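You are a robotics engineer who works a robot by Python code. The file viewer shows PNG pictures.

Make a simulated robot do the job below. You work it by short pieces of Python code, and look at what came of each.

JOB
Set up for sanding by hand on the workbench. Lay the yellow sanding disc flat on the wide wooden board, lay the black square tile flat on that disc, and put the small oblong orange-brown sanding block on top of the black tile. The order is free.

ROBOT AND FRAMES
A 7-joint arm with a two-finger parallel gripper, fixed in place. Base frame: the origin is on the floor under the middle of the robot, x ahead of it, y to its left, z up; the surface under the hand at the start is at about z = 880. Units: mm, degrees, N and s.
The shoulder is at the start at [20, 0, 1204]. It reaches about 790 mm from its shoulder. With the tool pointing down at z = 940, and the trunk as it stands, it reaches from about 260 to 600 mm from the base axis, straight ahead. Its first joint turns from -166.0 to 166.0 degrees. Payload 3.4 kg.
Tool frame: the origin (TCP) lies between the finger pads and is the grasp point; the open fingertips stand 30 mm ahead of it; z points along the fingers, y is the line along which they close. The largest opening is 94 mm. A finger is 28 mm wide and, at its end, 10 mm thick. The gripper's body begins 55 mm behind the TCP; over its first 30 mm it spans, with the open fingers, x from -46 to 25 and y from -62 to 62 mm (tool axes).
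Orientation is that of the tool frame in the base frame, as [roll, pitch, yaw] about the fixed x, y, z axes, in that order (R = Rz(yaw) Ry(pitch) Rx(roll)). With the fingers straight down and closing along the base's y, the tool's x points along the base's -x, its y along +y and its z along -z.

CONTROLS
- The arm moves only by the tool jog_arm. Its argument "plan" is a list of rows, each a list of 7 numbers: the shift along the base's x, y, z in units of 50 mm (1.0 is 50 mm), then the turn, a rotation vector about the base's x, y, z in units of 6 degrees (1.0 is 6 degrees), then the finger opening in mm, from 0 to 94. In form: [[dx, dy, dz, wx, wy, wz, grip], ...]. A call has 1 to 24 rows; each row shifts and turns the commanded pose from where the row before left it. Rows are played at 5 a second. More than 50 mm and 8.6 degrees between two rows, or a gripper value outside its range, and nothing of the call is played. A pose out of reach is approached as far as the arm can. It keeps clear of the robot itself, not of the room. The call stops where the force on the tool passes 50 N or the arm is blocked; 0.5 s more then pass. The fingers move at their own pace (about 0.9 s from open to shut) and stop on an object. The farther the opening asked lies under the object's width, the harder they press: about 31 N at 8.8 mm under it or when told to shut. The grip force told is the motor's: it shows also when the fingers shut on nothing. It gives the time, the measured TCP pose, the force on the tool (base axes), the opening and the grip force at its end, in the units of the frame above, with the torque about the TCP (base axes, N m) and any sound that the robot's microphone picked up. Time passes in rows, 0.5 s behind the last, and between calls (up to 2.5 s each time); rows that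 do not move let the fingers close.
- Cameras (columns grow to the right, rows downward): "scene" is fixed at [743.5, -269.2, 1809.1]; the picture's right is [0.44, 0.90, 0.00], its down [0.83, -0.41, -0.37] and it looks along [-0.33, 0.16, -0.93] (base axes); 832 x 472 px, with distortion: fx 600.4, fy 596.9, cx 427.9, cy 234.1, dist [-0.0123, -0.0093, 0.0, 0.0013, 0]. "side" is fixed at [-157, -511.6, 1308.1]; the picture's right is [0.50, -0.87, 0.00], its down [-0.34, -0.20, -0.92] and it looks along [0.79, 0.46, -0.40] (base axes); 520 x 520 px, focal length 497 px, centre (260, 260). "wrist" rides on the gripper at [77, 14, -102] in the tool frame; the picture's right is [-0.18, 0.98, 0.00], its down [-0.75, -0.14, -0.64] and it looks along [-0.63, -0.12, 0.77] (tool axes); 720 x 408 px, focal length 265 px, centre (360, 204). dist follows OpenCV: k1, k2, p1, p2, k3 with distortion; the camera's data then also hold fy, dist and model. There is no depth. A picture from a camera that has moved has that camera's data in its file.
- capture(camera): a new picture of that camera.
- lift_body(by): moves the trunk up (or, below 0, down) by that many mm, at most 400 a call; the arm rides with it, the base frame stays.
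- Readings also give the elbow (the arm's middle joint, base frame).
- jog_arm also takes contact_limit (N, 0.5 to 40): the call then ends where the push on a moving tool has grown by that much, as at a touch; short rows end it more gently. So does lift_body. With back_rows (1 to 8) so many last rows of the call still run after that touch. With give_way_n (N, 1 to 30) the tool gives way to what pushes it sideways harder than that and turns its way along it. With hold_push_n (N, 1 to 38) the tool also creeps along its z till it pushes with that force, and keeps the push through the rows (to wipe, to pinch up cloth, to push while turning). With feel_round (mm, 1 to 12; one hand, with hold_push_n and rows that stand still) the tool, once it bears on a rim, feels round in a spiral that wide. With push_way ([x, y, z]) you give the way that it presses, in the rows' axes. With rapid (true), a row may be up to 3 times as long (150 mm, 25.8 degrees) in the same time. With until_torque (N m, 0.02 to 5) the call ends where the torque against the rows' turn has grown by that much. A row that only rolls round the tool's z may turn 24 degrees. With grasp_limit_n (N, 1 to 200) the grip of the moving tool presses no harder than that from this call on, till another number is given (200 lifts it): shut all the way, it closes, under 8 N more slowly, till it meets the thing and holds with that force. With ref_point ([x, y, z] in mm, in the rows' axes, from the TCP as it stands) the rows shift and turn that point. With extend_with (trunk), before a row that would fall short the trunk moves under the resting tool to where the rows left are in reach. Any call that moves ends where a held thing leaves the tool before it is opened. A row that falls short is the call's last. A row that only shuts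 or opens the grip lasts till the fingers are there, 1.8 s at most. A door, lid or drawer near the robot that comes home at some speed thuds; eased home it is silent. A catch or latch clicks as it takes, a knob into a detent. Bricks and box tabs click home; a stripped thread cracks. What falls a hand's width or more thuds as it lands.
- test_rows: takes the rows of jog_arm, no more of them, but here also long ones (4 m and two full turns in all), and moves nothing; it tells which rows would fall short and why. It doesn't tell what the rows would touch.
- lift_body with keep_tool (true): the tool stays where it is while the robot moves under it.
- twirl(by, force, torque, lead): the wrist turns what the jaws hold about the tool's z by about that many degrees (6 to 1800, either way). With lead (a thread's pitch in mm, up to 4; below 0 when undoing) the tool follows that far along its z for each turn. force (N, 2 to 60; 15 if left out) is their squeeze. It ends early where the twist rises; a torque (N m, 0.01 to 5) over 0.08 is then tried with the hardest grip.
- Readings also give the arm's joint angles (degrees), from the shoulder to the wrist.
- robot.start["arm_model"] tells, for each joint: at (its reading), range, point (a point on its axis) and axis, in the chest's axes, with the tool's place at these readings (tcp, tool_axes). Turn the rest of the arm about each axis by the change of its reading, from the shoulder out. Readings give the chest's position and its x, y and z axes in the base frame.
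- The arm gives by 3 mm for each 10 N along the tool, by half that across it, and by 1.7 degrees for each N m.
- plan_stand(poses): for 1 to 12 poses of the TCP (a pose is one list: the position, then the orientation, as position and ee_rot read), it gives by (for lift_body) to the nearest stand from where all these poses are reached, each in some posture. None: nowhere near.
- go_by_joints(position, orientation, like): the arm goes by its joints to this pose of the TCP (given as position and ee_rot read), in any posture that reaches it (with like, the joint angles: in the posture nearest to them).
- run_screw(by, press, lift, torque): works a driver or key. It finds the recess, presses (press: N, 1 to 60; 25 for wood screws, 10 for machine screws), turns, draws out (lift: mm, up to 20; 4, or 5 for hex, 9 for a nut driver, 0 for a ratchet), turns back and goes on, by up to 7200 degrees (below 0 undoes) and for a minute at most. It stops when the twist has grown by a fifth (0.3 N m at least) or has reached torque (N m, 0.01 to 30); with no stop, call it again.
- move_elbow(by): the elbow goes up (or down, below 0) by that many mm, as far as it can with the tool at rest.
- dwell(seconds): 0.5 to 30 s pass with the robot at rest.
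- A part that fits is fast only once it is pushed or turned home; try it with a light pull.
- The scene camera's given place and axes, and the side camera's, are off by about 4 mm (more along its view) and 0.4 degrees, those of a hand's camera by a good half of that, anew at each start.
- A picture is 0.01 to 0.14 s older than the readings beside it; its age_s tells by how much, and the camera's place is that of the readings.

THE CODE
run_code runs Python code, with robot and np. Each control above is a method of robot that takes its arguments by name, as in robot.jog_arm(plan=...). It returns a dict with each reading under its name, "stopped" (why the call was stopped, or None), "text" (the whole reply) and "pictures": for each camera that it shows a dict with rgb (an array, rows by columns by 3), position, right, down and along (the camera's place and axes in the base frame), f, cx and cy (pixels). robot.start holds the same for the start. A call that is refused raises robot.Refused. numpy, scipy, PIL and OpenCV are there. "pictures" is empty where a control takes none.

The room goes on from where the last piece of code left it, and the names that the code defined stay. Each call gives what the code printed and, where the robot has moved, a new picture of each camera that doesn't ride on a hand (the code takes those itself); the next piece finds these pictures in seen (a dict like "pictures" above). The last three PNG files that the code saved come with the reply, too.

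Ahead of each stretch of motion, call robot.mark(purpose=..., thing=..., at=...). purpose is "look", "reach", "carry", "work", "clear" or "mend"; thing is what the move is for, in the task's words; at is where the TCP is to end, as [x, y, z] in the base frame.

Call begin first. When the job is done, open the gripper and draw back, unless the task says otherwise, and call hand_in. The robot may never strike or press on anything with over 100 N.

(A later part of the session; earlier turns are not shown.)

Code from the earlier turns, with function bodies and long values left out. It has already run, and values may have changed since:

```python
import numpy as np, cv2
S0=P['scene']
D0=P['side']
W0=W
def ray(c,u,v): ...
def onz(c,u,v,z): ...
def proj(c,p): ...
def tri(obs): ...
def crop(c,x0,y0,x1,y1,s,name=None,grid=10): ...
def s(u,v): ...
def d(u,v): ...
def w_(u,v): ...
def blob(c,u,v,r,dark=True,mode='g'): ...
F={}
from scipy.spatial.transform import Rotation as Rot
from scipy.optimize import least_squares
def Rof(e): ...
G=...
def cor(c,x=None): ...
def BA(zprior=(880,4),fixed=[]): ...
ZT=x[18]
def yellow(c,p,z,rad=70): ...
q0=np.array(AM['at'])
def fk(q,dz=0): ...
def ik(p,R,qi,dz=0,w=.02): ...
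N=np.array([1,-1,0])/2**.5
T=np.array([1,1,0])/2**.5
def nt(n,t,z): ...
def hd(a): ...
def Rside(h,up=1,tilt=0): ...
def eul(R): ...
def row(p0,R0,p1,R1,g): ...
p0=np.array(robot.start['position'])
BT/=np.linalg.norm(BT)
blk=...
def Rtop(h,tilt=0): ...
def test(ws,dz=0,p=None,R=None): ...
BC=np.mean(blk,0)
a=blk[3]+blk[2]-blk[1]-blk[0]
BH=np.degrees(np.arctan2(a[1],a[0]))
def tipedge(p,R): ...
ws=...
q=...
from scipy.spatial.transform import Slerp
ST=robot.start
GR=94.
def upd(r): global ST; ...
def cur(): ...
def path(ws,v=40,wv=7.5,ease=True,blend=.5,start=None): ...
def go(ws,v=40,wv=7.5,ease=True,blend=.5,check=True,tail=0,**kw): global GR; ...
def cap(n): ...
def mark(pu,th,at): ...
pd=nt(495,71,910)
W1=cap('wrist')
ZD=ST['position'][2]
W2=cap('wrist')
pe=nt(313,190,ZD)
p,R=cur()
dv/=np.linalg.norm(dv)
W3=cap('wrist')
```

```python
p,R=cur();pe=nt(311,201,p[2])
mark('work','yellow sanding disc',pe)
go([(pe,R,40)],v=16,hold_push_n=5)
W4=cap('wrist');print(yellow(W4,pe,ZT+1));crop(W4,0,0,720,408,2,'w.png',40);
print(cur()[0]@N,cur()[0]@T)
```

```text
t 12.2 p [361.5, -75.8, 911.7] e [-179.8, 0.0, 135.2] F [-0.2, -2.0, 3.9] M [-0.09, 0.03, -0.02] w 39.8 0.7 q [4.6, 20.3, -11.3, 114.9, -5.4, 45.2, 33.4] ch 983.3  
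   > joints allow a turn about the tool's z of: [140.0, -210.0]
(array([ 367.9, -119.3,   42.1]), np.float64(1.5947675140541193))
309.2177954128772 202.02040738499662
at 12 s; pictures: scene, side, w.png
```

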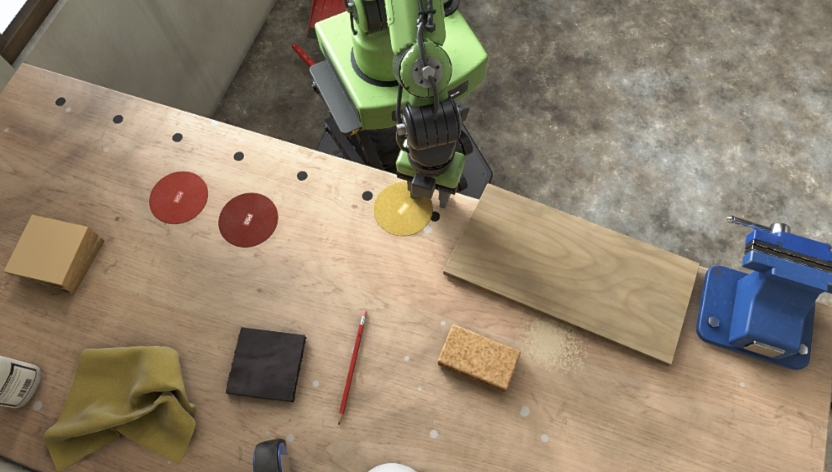

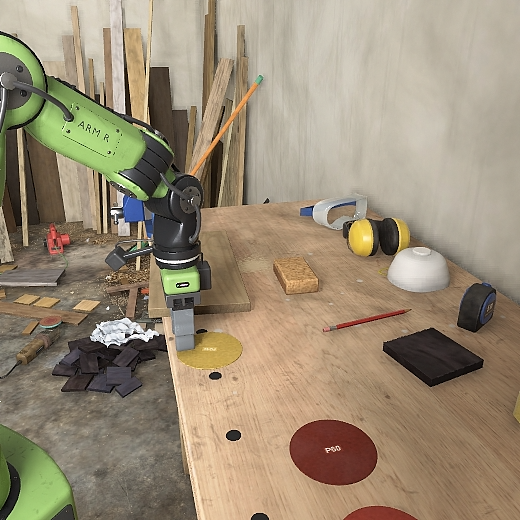

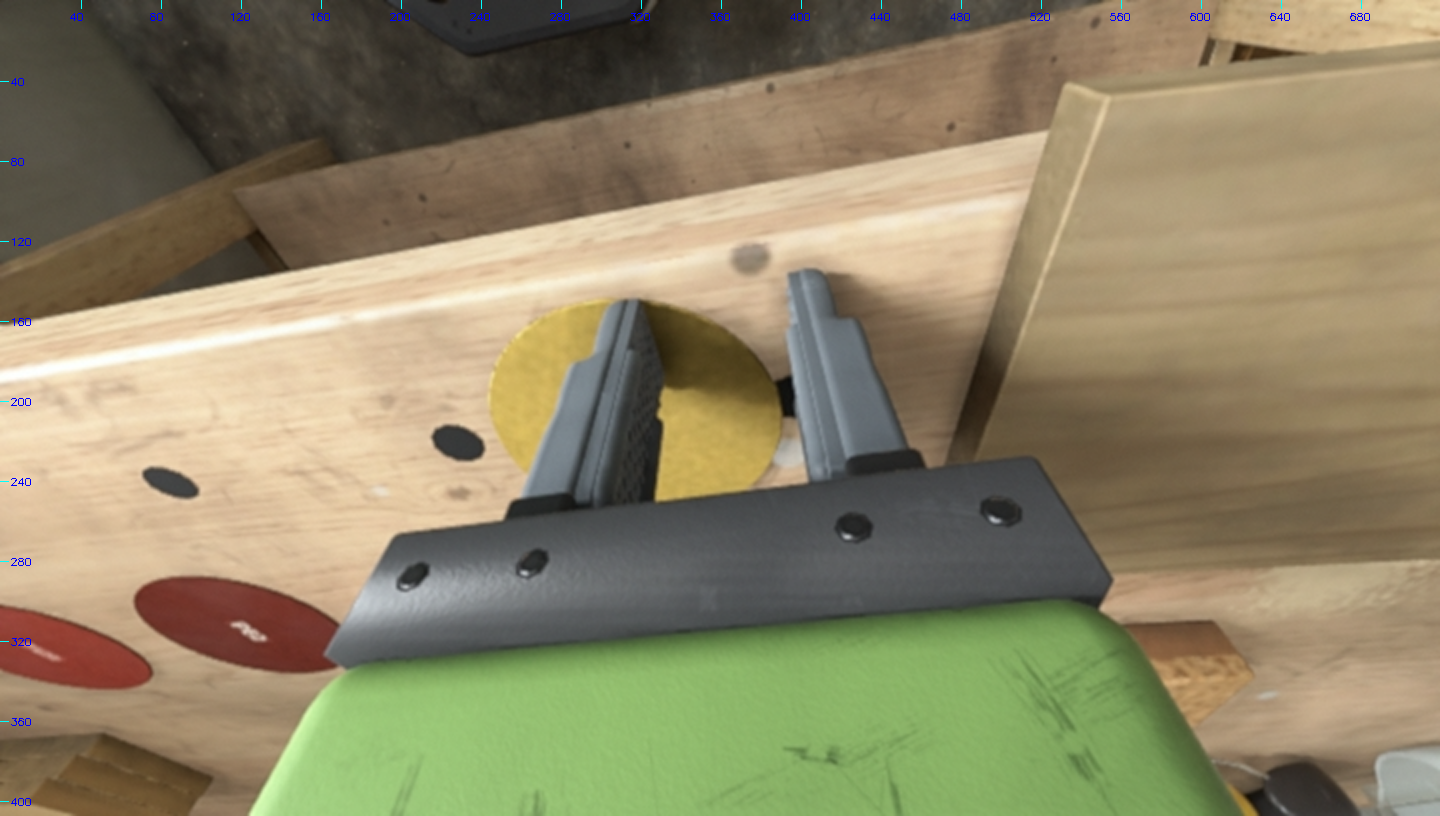

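```python
S4=cap('scene');D4=cap('side')
crop(S4,360,160,470,250,10,'a.png');crop(D4,160,310,260,385,10,'b.png');crop(W4,230,120,450,260,6,'c.png')
F['h2'].append(blob(W4,229,221,18));F['h3'].append(blob(W4,85,241,19));F['k1'].append((W4,374.5,128.5))
F['disc'].append((W1,355.3,142.8));F['s2'].append((W1,623,215));G['bA'].append((W4,554,48))
x,PT,o=BA((880,.5));CAL=x[:18];ZT=x[18];ZB=x[19];print(PT)
for k,ob in {**F,**G}.items():print(k,[np.round(proj(cor(c),PT[k])-[u,v],1) for c,u,v in ob])
def ringfit(c,p,z,r=50,span=5,free=True):
    c=cor(c);im=cv2.GaussianBlur(c['rgb'].astype(np.float32),(0,0),.6);sc=((im[...,0]+im[...,1])/2-im[...,2])/(im.sum(2)+30)
    from scipy.ndimage import map_coordinates as mc
    p=np.array(p[:2],float)
    for it in range(2):
        pts=[]
        for a in range(0,360,4):
            rs=np.arange(r-span,r+span,.25);uv=np.array([proj(c,np.r_[p,z]+k*hd(a)) for k in rs])
            v=mc(sc,[uv[:,1],uv[:,0]],order=1)
            if v[0]>.19 and v[0]-v[-1]>.07:
                i=np.argmax(v<(v[0]+v[-1])/2);pts.append(p+(rs[i]-.12)*hd(a)[:2])
        pts=np.array(pts)
        if len(pts)<6:return None
        o=least_squares(lambda x:np.r_[np.linalg.norm(pts-x[:2],axis=1)-(x[2] if free else r),.01*(x[2]-r)],[*p,r],loss='cauchy',f_scale=.5);p=o.x[:2]
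    return o.x,len(pts),round(float(np.median(abs(o.fun))),2),np.array([p@N[:2],p@T[:2]])
g=onz(cor(S4),403,208,881)
for c in(S4,D4,W4):print(ringfit(c,g,881))
```

```text
cost 670.3479730524058 z [879.8 897.4]
[2.44, -2.91, -0.68, -0.19, -0.38, -0.36, -3.1, -1.4, 1.38, -0.07, 0.15, -0.36, 6.79, -0.96, -5.86, -0.02, -0.1, -0.01]
{'h1': array([395.5, -85.4, 879.8]), 'h2': array([ 310.2, -170.9,  879.8]), 'h3': array([ 224.8, -256.1,  879.8]), 's1': array([ 411.4, -106.6,  879.8]), 's2': array([ 555.2, -213. ,  879.8]), 's3': array([ 589.5, -231.1,  879.8]), 's4': array([ 562.5, -371.3,  879.8]), 's5': array([ 707.2, -244. ,  879.8]), 's6': array([ 739.2, -108. ,  879.8]), 'k1': array([354.9, -54.1, 879.8]), 'k2': array([ 386.3, -395.2,  879.8]), 'disc': array([ 389.3, -294.8,  879.8]), 'bA': array([388.2,  20. , 897.4]), 'bB': array([ 493.4, -118.4,  897.4]), 'bC': array([778.1, 121.3, 897.4]), 'bD': array([664.5, 253.2, 897.4])}
h1 [array([-0.2, -0.1]), array([ 0.1, -0. ]), array([0.1, 0.1])]
h2 [array([-0.1,  0.1]), array([ 0.2, -0. ]), array([ 0. , -0.2])]
h3 [array([-0.1,  0.2]), array([ 0.2, -0.1]), array([-0. , -0.3])]
s1 [array([-0.2, -0.1]), array([-0. , -0.2]), array([0.1, 0. ])]
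s2 [array([-35.5,  10.3]), array([26.7, 10. ]), array([-31.6,   0.3]), array([  0.8, -35.9])]
s3 [array([-0. , -0.1]), array([ 0.1, -0.2]), array([-0.1,  0. ])]
s4 [array([ 0.1, -0.1]), array([ 0. , -0.2]), array([-0.2,  0. ])]
s5 [array([-0. , -0.1]), array([ 0.1, -0.2]), array([0. , 0.1])]
s6 [array([ 0.1, -0.1]), array([-0.1,  0.1])]
k1 [array([0.2, 0. ]), array([-0.2, -0.1]), array([ 0.2, -0.1]), array([-0.1,  0.2])]
k2 [array([0.2, 0.2]), array([-0.1,  0.2]), array([-0.1, -0. ])]
disc [array([ 0.6, -0.3]), array([-0.9,  0.6]), array([ 0.8, -0.8]), array([-0.1,  1.1])]
bA [array([ 0.5, -0.3]), array([-0.5, -0. ]), array([0.1, 0.4]), array([-0.2,  0. ])]
bB [array([ 0.1, -0.1]), array([ 0.1, -0.1]), array([-0.2,  0. ])]
bC [array([-0.1,  0.1]), array([-0.2, -0.1])]
bD [array([0.1, 0. ]), array([0. , 0.3])]
(array([ 359.9, -126.6,   49.9]), 50, 0.09, array([344., 165.]))
(array([ 358.7, -127. ,   50.1]), 71, 0.29, array([343.5, 163.8]))
(array([ 360.1, -126.5,   50.4]), 56, 0.24, array([344. , 165.2]))
at 12 s; pictures: a.png, b.png, c.png
```

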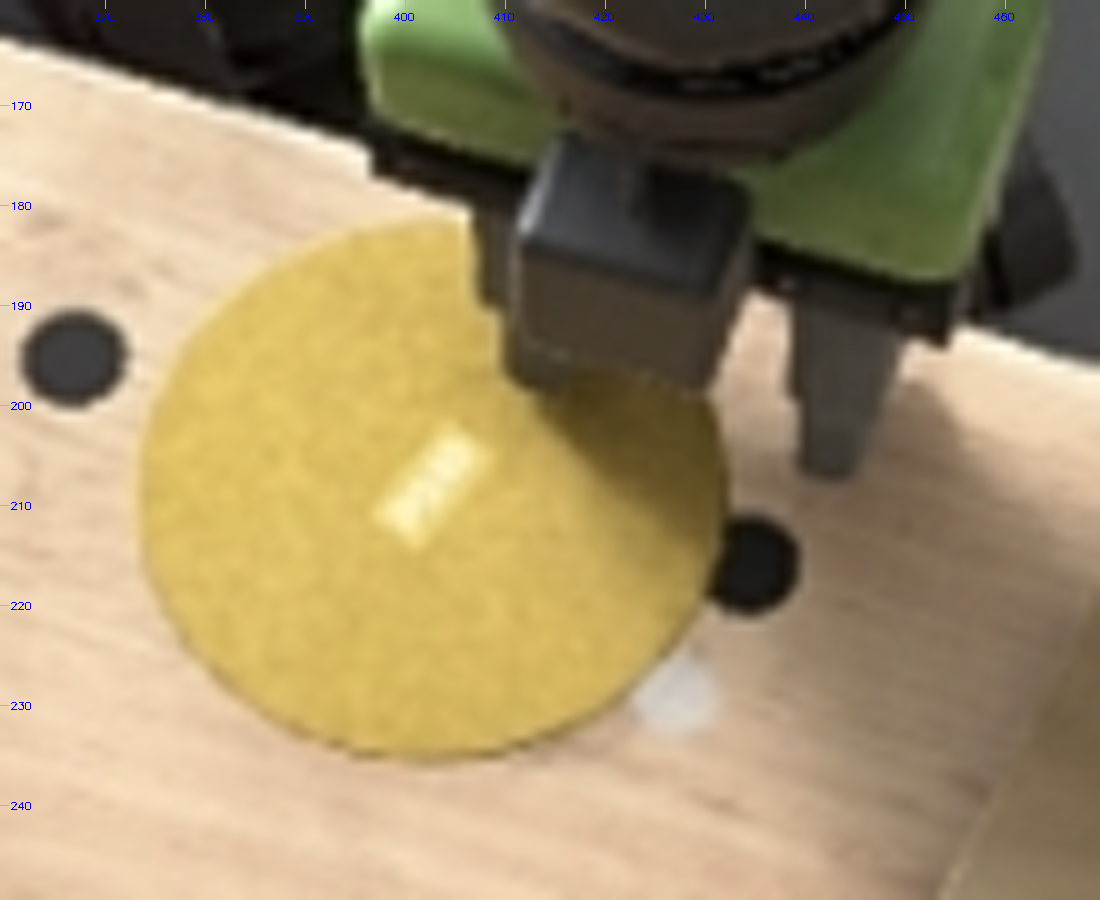

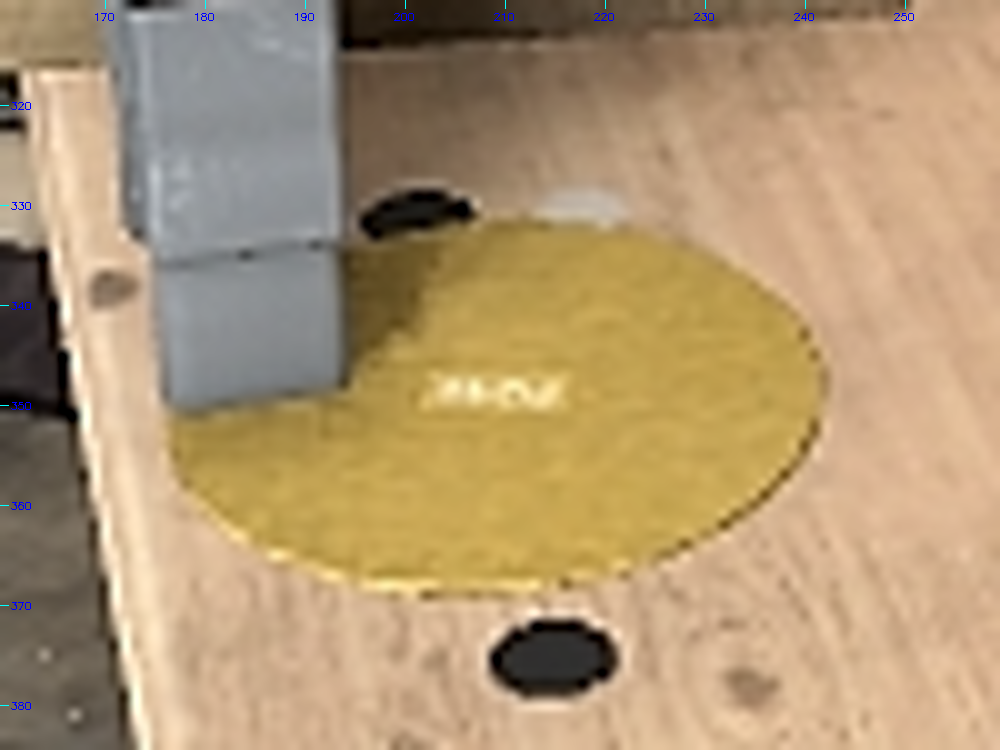

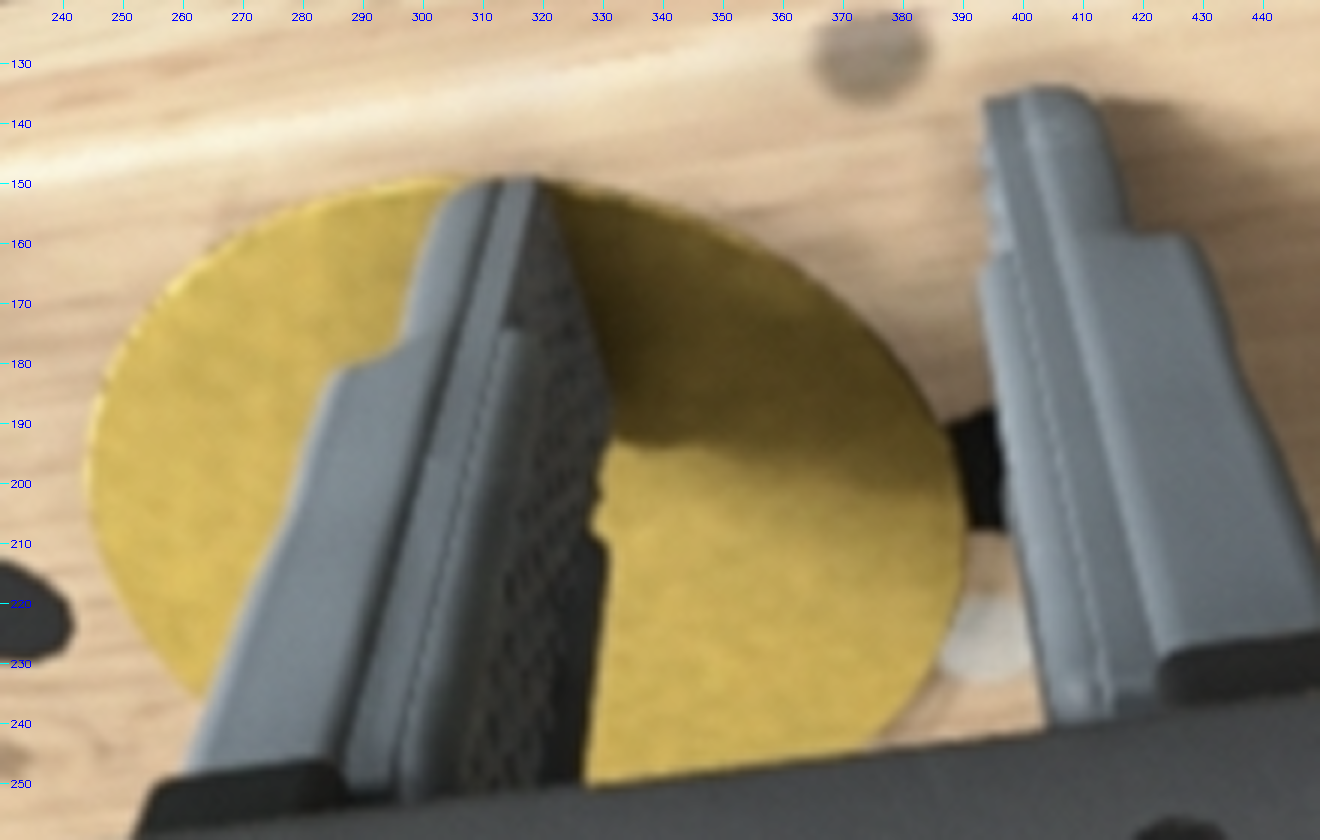

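```python
F['s3'].append(F['s2'].pop())
F['disc']=F['disc'][:3]
for c,pp in((W0,[401.5,-79.2,1187.2]),(W1,[397.5,-298.3,921.9]),(W4,[361.5,-75.8,911.7])):c['pt']=np.array(pp)
F['k2'].append((W1,214,188))
F['red']=[(S0,247.6,219.2),(D0,332.4,448.7),(W1,100.5,123.3)]
def BA():
    ks=list(F)+list(G);obs={**F,**G}
    ws=[]
    for k in ks:
        for c,u,v in obs[k]:
            if c['name']=='wrist' and not any(c is w for w in ws):ws.append(c)
    n0=21+2*len(ks)
    x0=np.r_[np.zeros(18),880,898,13,np.concatenate([tri(obs[k])[0][:2] for k in ks]),np.zeros(6*len(ws))]
    sig=np.r_[[3,3,4],[.3]*3,[4,3,3],[.3]*3,[2]*3,[.2]*3]
    def res(x):
        r=list(x[:18]/sig)+[(x[18]-880.3)/.5]+list(x[n0:]/np.tile([.8]*3+[.15]*3,len(ws)))
        cc={id(S0):cor(S0,x),id(D0):cor(D0,x)}
        for i,w in enumerate(ws):
            y=x[:18].copy();y[12:]+=x[n0+6*i:n0+6*i+6];cc[id(w)]=cor(w,y)
        for j,k in enumerate(ks):
            p=np.r_[x[21+2*j:23+2*j],x[18] if k in F else x[19]]
            if k in('disc','red'):p[2]+=1
            for c,u,v in obs[k]: r+=list((proj(cc[id(c)],p)-[u,v])/(.6 if c['name']=='wrist' else .3))
        for w,y,sx,uv in[(W4,19.9,1,(393.5,136)),(W4,-19.9,1,(319.5,148.7)),(W4,-19.9,-1,(332,190)),(W0,47,1,(443,127)),(W0,47,-1,(442,170))]:
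            r+=list((proj(cor(w,x),w['pt']+w['Rt']@[sx*x[20],y,30])-uv)/.8)
        return r
    o=least_squares(res,x0,loss='soft_l1',f_scale=2)
    print('cost',o.cost,'z',o.x[18:21]);print(np.round(o.x[:18],2).tolist());print(o.x[n0:].reshape(-1,6),o.fun[-10:])
    return o.x,{k:np.r_[o.x[21+2*j:23+2*j],o.x[18] if k in F else o.x[19]] for j,k in enumerate(ks)},o
x,PT,o=BA();CAL=x[:18];ZT=x[18];ZB=x[19];print(PT)
for c in(S4,D4,W4):print(ringfit(c,g,ZT+1))
def NT(p):return np.array([p@N,p@T,p[2]])
Sc,Dc,Wc=cor(S0),cor(D0),cor(W0)
print('edge',[NT(onz(Sc,*p,ZT)) for p in[(400,174.5),(478,198.5),(22,63)]],[NT(onz(Wc,*p,ZT)) for p in[(363,0),(418,47)]],[NT(onz(Dc,*p,ZT-3)) for p in[(162,317),(175.5,399)]],[NT(onz(cor(W4),*p,ZT-1)) for p in[(240,146),(100,169.5),(490,102.5)]])
TL=[tri(o)[0] for o in [[(Sc,241,327),(Dc,431,378.5),(Wc,144,130.5)],[(Sc,304.5,334.5),(Dc,382.7,341.7),(Wc,210,152)],[(Sc,291.5,400.3),(Dc,432,326.7),(Wc,207.5,193.7)],[(Sc,225.5,392),(Dc,483.5,359.5),(Wc,149,177)]]]
print(TL,np.mean(TL,0),[NT(p) for p in TL],NT(PT['red']),NT(onz(Sc,364,309,884)))
```

```text
cost 393.03099200349305 z [879.5 897.2  14.1]
[-0.85, -1.84, -8.07, -0.17, -0.43, -0.25, 1.69, -0.48, -1.69, -0.06, 0.16, -0.24, 3.91, -0.01, -2.0, 0.25, 0.04, 0.06]
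[[ 0.5  0.1 -0.  -0.   0.  -0. ]
 [ 0.3 -0.5 -1.2  0.  -0.   0.1]
 [-0.6  1.1 -1.3  0.1 -0.1 -0.1]] [-1.9  0.4  1.7 -0.3  1.7 -2.2 -1.1 -0.4 -0.5  0.9]
{'h1': array([395.7, -86. , 879.5]), 'h2': array([ 311.1, -170.9,  879.5]), 'h3': array([ 226.3, -255.7,  879.5]), 's1': array([ 411.4, -107.1,  879.5]), 's2': array([ 563.9, -155.6,  879.5]), 's3': array([ 588.4, -230.4,  879.5]), 's4': array([ 561.6, -369.7,  879.5]), 's5': array([ 705.1, -243. ,  879.5]), 's6': array([ 736.5, -108. ,  879.5]), 'k1': array([355.3, -55.3, 879.5]), 'k2': array([ 386. , -393.8,  879.5]), 'disc': array([ 390.3, -295.1,  879.5]), 'red': array([ 263.8, -367.2,  879.5]), 'bA': array([388. ,  17.4, 897.2]), 'bB': array([ 492.6, -118.9,  897.2]), 'bC': array([774.6, 119.7, 897.2]), 'bD': array([661.7, 250.4, 897.2])}
(array([ 360.1, -127. ,   49.5]), 41, 0.13, array([344.4, 164.8]))
(array([ 359.4, -127.2,   49.8]), 71, 0.27, array([344.1, 164.2]))
(array([ 360.8, -125.3,   49.2]), 55, 0.13, array([343.7, 166.5]))
edge [array([285.5, 138.9, 879.5]), array([286.5, 278.9, 879.5]), array([ 288.8, -615. ,  879.5])] [array([285.4, 193.2, 879.5]), array([284.8, 283.5, 879.5])] [array([283.4, 288.1, 876.5]), array([282. ,  66.4, 876.5])] [array([287.2, 136.1, 878.5]), array([286.8,  44.3, 878.5]), array([287.1, 272.6, 878.5])]
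[array([ 435.6, -437.9,  893.3]), array([ 489.9, -354.6,  894. ]), array([ 571.9, -409.1,  892.9]), array([ 517.4, -492.6,  892.8])] [ 503.7 -423.6  893.2] [array([617.7,  -1.7, 893.3]), array([597.2,  95.7, 894. ]), array([693.6, 115.1, 892.9]), array([714.2,  17.5, 892.8])] [446.1 -73.1 879.5] [528.4 165.4 884. ]
at 12 s; pictures: none, as the robot has not moved
```

```python
F['k2']=F['k2'][:3]
x,PT,o=BA();CAL=x[:18];ZT=x[18];ZB=x[19]
for c in(S4,D4,W4):print(ringfit(c,g,ZT+1))
p,R=cur();R=Rtop(-45);pd=nt(353,165,911)
mark('mend','yellow sanding disc',pd)
go([(p+[0,0,9],R,40),(pd+[0,8,9],R,40),(pd+[0,0,5],R,40)],v=16,blend=.25)
upd(robot.jog_arm(plan=[[0,0,-2.5/50,0,0,0,40]]*5,contact_limit=5))
W5=cap('wrist');f=ringfit(W5,g,ZT+1);print(f)
p,R=cur();pe=p+nt(305.5-f[3][0],194-f[3][1],0)
mark('work','yellow sanding disc',pe)
go([(pe,R,40)],v=8,hold_push_n=9)
W6=cap('wrist');S6=cap('scene');D6=cap('side')
for c in(S6,D6,W6):print(ringfit(c,nt(306,194,0),ZT+1))
crop(W6,0,0,720,408,2,'w.png',40);
```

```text
cost 22.934586044383565 z [879.5 897.2  14.1]
[0.42, -2.01, -9.0, -0.1, -0.39, -0.18, 2.71, 0.04, -1.76, -0.09, 0.14, -0.19, 4.04, -0.64, -1.96, 0.07, -0.0, -0.05]
[[ 0.3 -0.1 -0.   0.   0.  -0. ]
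 [ 0.2 -0.  -1.5  0.1 -0.   0.1]
 [-0.2  0.3 -1.  -0.1 -0.1 -0.1]] [-1.7  0.4  1.8 -0.3  1.7 -2.1 -1.  -0.4 -0.5  1. ]
(array([ 360.8, -126.6,   49.5]), 41, 0.13, array([344.7, 165.6]))
(array([ 360. , -126.8,   49.8]), 71, 0.27, array([344.3, 164.9]))
(array([ 360.8, -125.1,   49.1]), 55, 0.18, array([343.6, 166.7]))
t 14.4 p [365.5, -133.7, 915.1] e [180.0, -0.1, 135.2] F [0.2, 1.1, -0.5] M [-0.04, 0.02, 0.02] w 40.1 0.2 q [11.5, 23.3, -14.8, 109.3, -8.8, 47.8, 26.3] ch 983.3  
   > joints allow a turn about the tool's z of: [150.0, -200.0]
t 15.6 p [364.9, -133.1, 911.7] e [180.0, -0.1, 135.2] F [0.9, 0.3, 0.7] M [-0.02, -0.02, -0.06] w 40.0 0.0 q [11.6, 23.5, -14.8, 109.5, -8.8, 47.3, 26.2] ch 983.3 STOP stopped in row 4: the force on the tool changed by as much as was asked; the commanded pose now lies on the row's line, as far along as the tool got
   > joints allow a turn about the tool's z of: [150.0, -200.0]
   > stopped in row 4: the force on the tool changed by as much as was asked; the commanded pose now lies on the row's line, as far along as the tool got
(array([ 359.1, -124.6,   48.9]), 66, 0.04, array([342. , 165.8]))
t 17.6 p [360.8, -89.8, 911.0] e [179.8, 0.3, 134.9] F [1.2, -4.5, 9.8] M [-0.15, 0.08, 0.07] w 40.2 0.0 q [6.5, 20.5, -12.1, 114.5, -6.0, 44.9, 31.5] ch 983.4  
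   > joints allow a turn about the tool's z of: [140.0, -200.0]
None
(array([354.6, -87.5,  49.7]), 27, 0.16, array([312.6, 188.9]))
(array([353.8, -86.6,  48.7]), 64, 0.1, array([311.4, 188.9]))
at 18 s; pictures: scene, side, w.png
```

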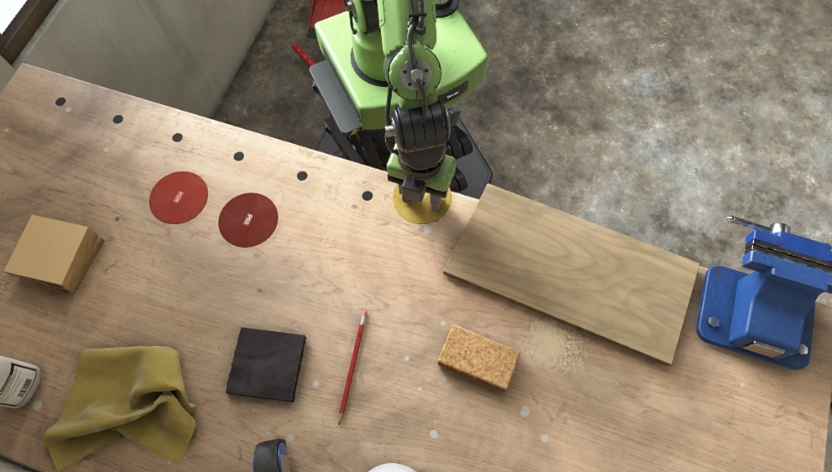

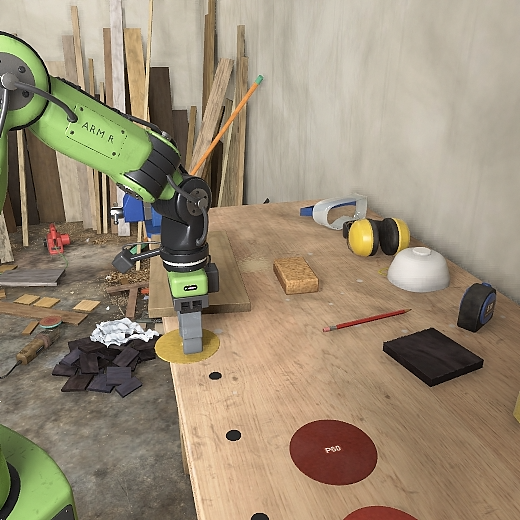

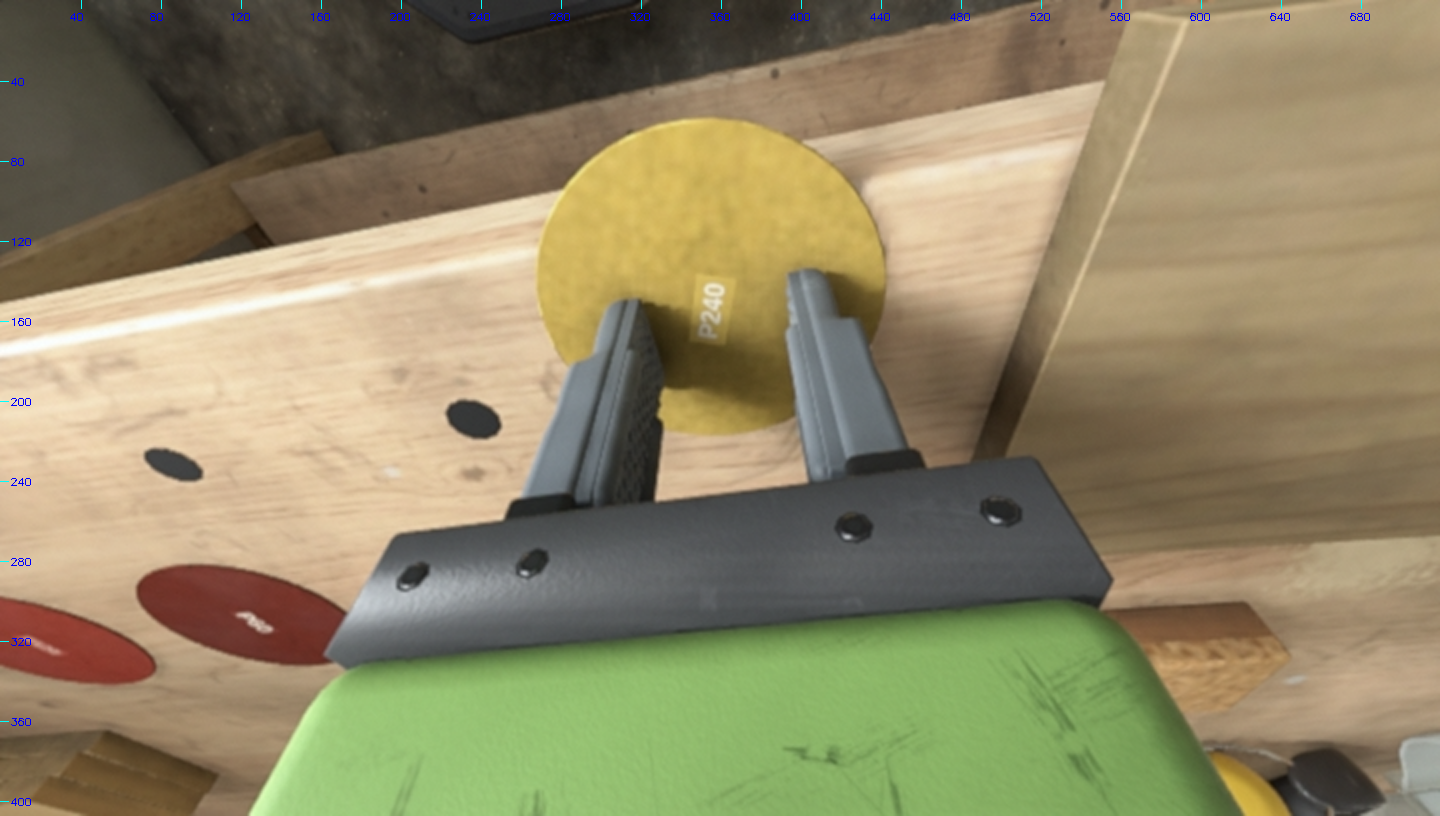

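```python
Sc,Dc,Wc=cor(S0),cor(D0),cor(W0)
print('tape',onz(Dc,457,326,ZT),onz(Dc,475,332,ZT),'cloth',onz(Sc,195,412,ZT),onz(Sc,177,350,ZT))
TL=[tri(o)[0] for o in [[(Sc,241,327),(Dc,431,378.5),(Wc,144,130.5)],[(Sc,304.5,334.5),(Dc,382.7,341.7),(Wc,210,152)],[(Sc,291.5,400.3),(Dc,432,326.7),(Wc,207.5,193.7)],[(Sc,225.5,392),(Dc,483.5,359.5),(Wc,149,177)]]]
TC=np.mean(TL,0);print(TC)
p,R=cur();pe=p+nt(-7.5,4,0)
mark('work','yellow sanding disc',pe)
go([(pe,R,40)],v=6,hold_push_n=9)
p,R=cur()
Rt=Rtop(-33.3,42);e0=np.r_[TC[:2],885.5]+66*hd(-33.3)
mark('reach','black square tile',tipedge(e0,Rt))
go([(p+[0,0,14],R,40)],v=8,ease=False)
go([(p+[0,-10,40],R,42),(tipedge(e0+[0,0,42]-25*hd(-33.3),Rt),Rt,56),(tipedge(e0+[0,0,20],Rt),Rt,56)])
W7=cap('wrist');S7=cap('scene');D7=cap('side')
for c in(S7,D7):print(ringfit(c,nt(306,194,0),ZT+1))
crop(W7,0,0,720,408,2,'w.png',40);crop(D7,340,240,520,400,6,'a.png');print(tipedge(e0+[0,0,20],Rt))
```

```text
tape [ 620.4 -440.6  879.5] [ 615.4 -469.2  879.5] cloth [ 522.6 -545.   879.5] [ 422.  -540.4  879.5]
[ 504.7 -422.6  892.8]
t 18.7 p [357.6, -82.0, 911.6] e [179.8, 0.2, 134.9] F [1.1, -4.2, 7.0] M [-0.16, 0.08, 0.02] w 40.3 0.9 q [5.5, 19.8, -11.5, 115.6, -5.5, 44.4, 32.7] ch 983.3  
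   > joints allow a turn about the tool's z of: [140.0, -200.0]
t 19.5 p [358.0, -79.0, 921.9] e [179.9, 0.2, 134.9] F [0.1, -0.7, 0.7] M [-0.02, -0.02, 0.0] w 39.9 0.0 q [5.3, 18.6, -11.4, 114.7, -5.3, 46.6, 32.9] ch 983.3  
   > joints allow a turn about the tool's z of: [140.0, -210.0]
t 23.1 p [552.8, -455.2, 936.6] e [179.9, 41.6, 146.8] F [0.5, 0.2, -0.5] M [0.02, -0.05, 0.02] w 55.2 0.1 q [42.8, 65.6, -8.3, 30.3, -19.0, 40.8, 8.1] ch 982.0  
   > joints allow a turn about the tool's z of: [210.0, -190.0]
(array([350.8, -78. ,  51.3]), 86, 0.51, array([303.2, 192.9]))
(array([351.3, -78.8,  50.3]), 90, 0.3, array([304.1, 192.6]))
[ 551.8 -453.6  937.2]
at 23 s; pictures: scene, side, w.png, a.png
```

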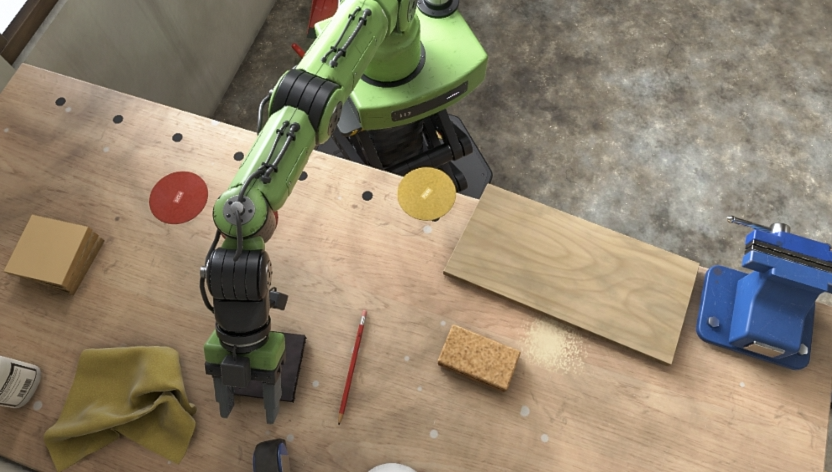

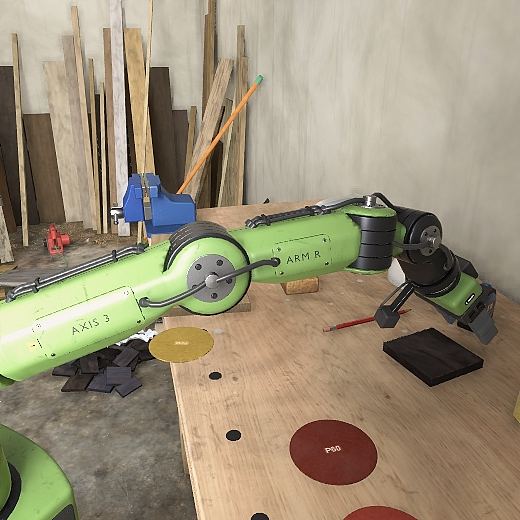

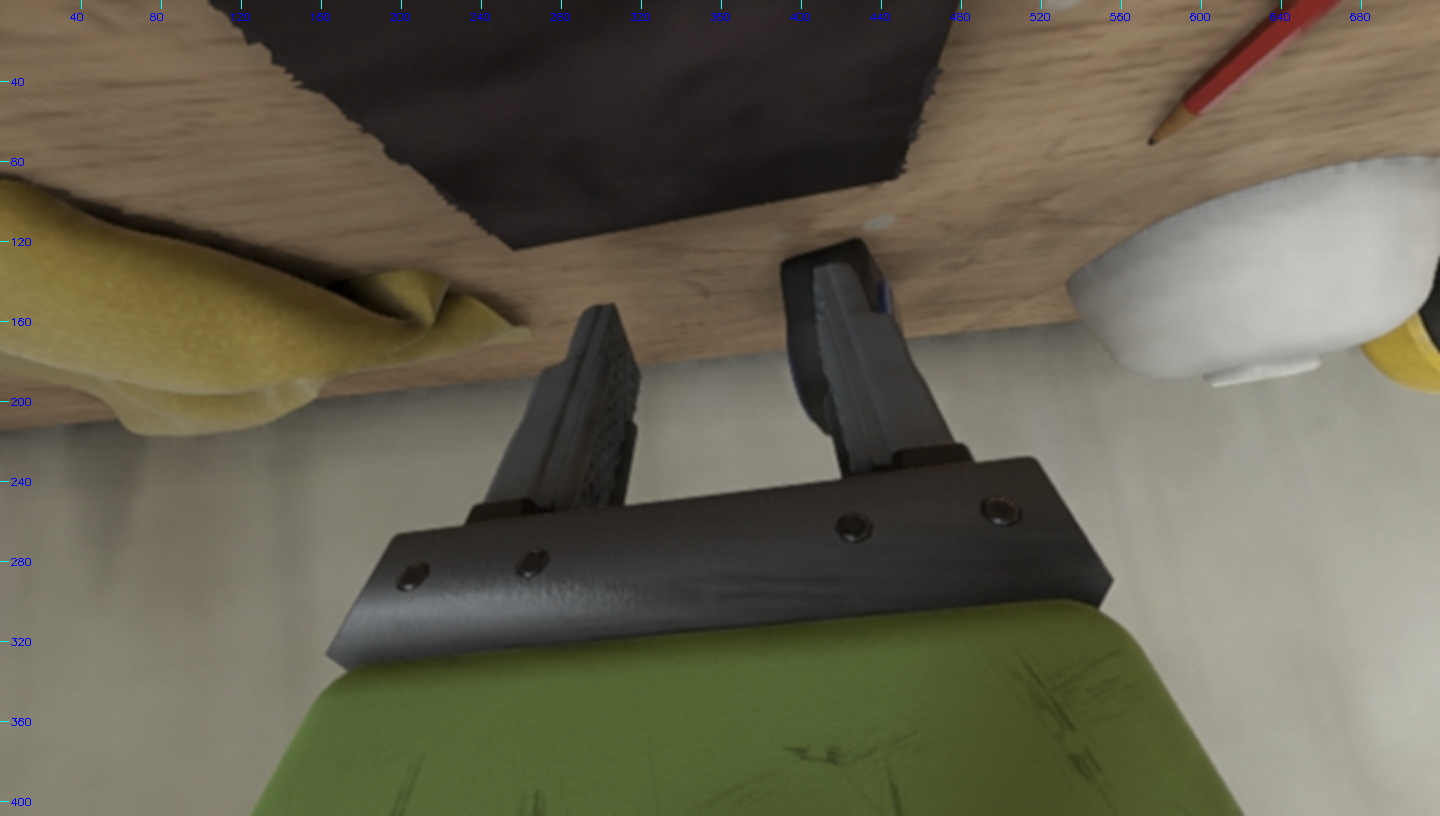

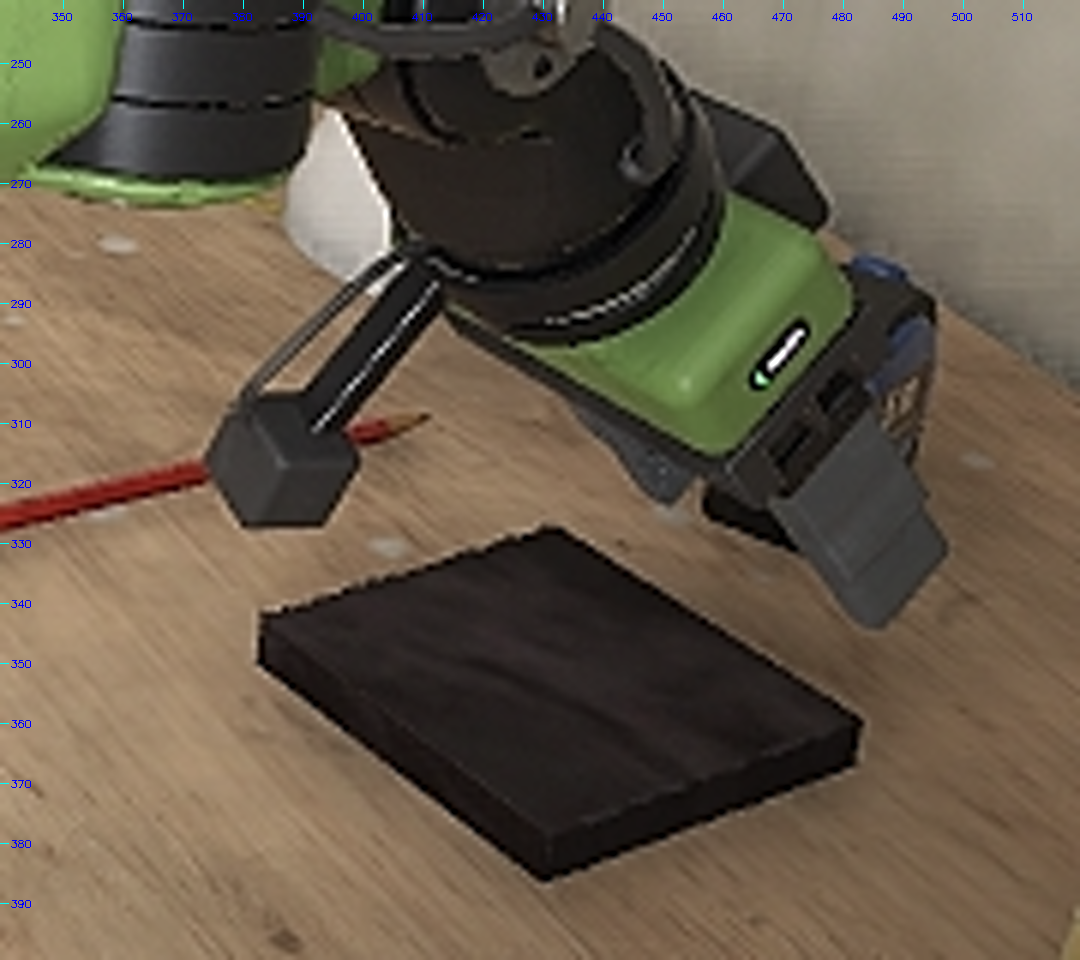

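```python
print(onz(cor(W7),257,124.5,893),onz(cor(W7),450,89,893),TL[3],TL[2])
def hook(n,t,h,a,z=885.5):
    R=Rtop(h,a);return (tipedge(nt(n,t,z)+(50+(893-z)*np.tan(np.radians(a)))*hd(h),R),R,56)
go([(tipedge(e0,Rt),Rt,56)],v=8)
mark('work','black square tile',hook(308,72,-41,12)[0])
go([hook(655,58,-33.3,42),hook(590,58,-38,36),hook(520,62,-41,29),hook(440,66,-41,21),hook(370,69,-41,15)],v=17)
W8=cap('wrist');S8=cap('scene');D8=cap('side')
crop(W8,0,0,720,408,2,'w.png',40);print(hook(370,69,-41,15)[0])
```

```text
[ 519.9 -492.   893. ] [ 574.6 -410.1  893. ] [ 518.5 -491.7  892.3] [ 572.8 -408.1  892.5]
t 24.5 p [550.4, -454.3, 918.4] e [179.9, 42.1, 146.7] F [0.2, -0.7, 0.5] M [-0.02, 0.01, -0.01] w 55.2 0.1 q [41.6, 64.3, -10.8, 37.8, -19.6, 33.9, 8.2] ch 982.0  
   > joints allow a turn about the tool's z of: [220.0, -200.0]
t 29.5 p [354.4, -250.4, 916.3] e [-179.8, 15.1, 139.1] F [0.4, 0.0, 0.3] M [-0.06, 0.0, 0.04] w 55.2 0.0 q [21.8, 23.3, -20.9, 111.3, -9.2, 31.2, 6.8] ch 982.1  
   > joints allow a turn about the tool's z of: [160.0, -180.0]
[ 354.  -250.7  918.1]
at 30 s; pictures: scene, side, w.png
```

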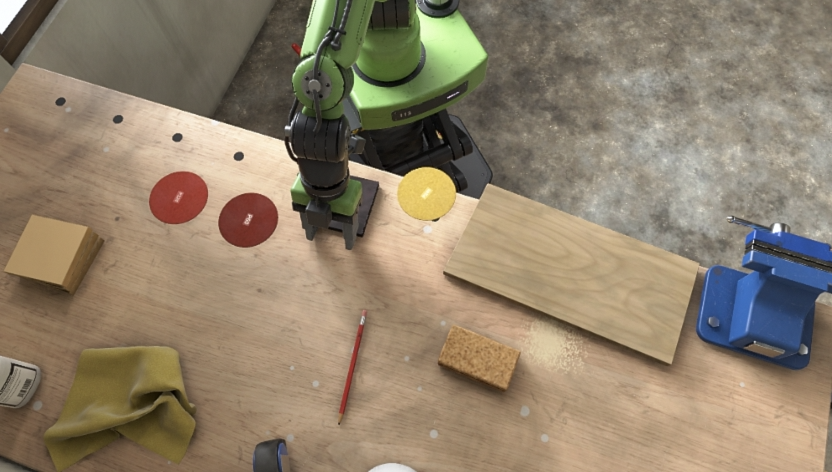

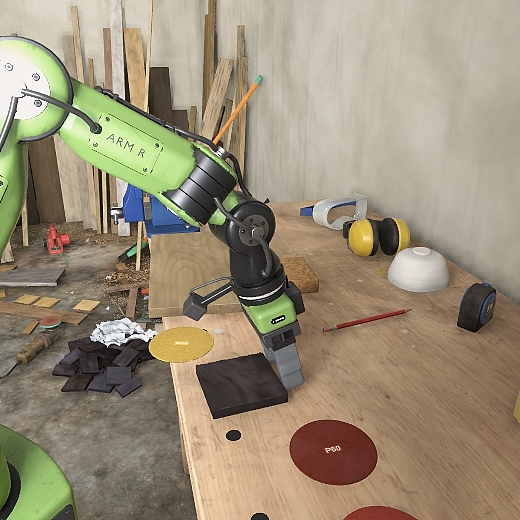

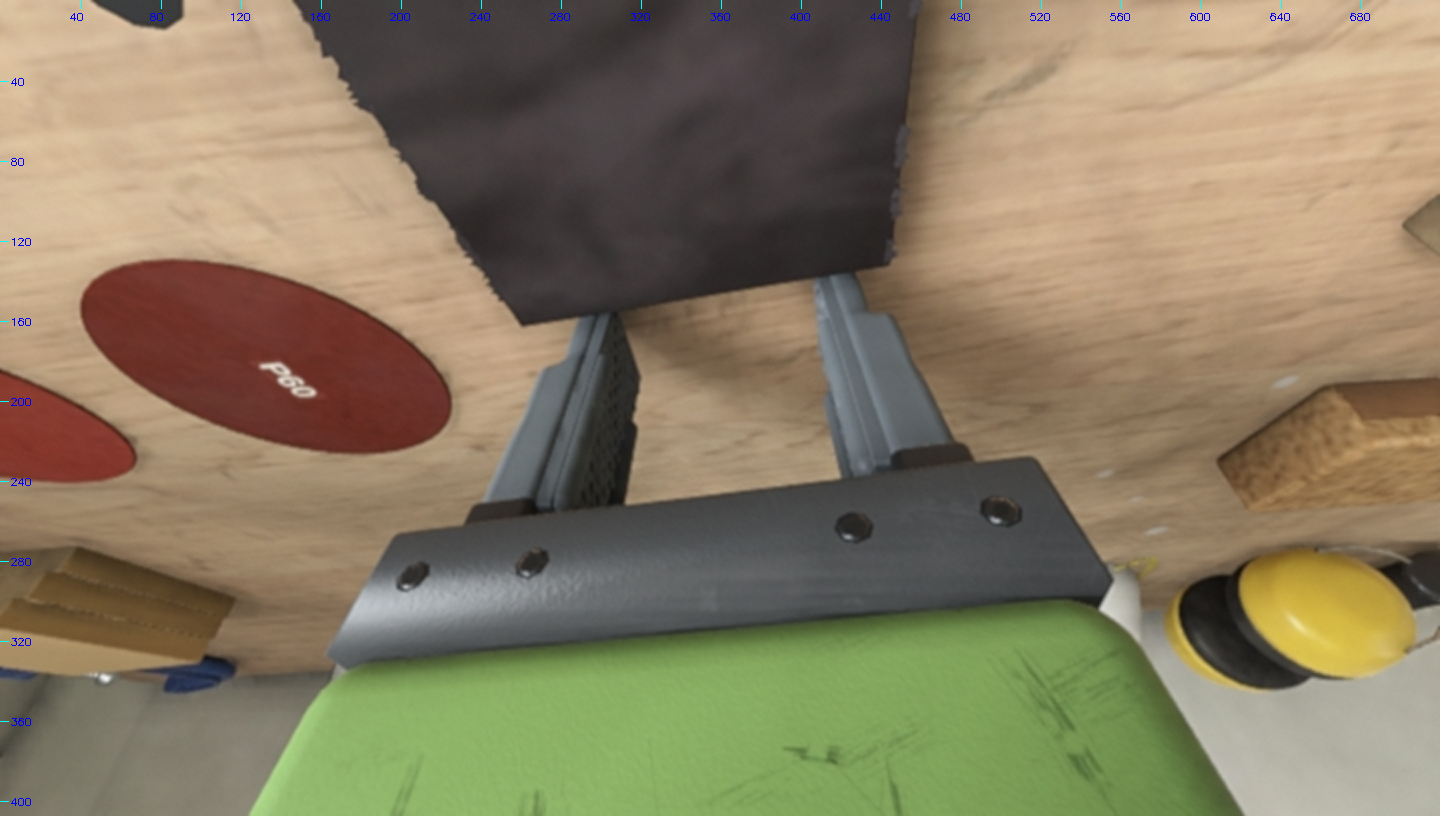

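```python
a,b=NT(onz(cor(W8),261,162.5,893)),NT(onz(cor(W8),444,131.5,893));print(a,b)
cn=(a+b)/2-50*np.array([np.cos(np.radians(4)),np.sin(np.radians(4)),0]);print(cn)
assert abs(cn[0]-370)<4
go([hook(308,73,-41,12,z=886)],v=12)
W9=cap('wrist');S9=cap('scene');D9=cap('side')
crop(W9,0,0,720,408,2,'w.png',40);crop(D9,130,310,270,440,8,'a.png');
```

```text
[421.   21.5 893. ] [413.8 118.8 893. ]
[367.5  66.7 893. ]
t 31.5 p [313.5, -204.5, 918.9] e [179.6, 12.1, 138.7] F [0.3, -0.4, 0.8] M [0.0, -0.02, 0.03] w 55.2 0.0 q [18.0, 15.3, -20.5, 122.8, -5.6, 30.5, 7.3] ch 982.1  
   > joints allow a turn about the tool's z of: [160.0, -180.0]
at 32 s; pictures: scene, side, w.png, a.png
```

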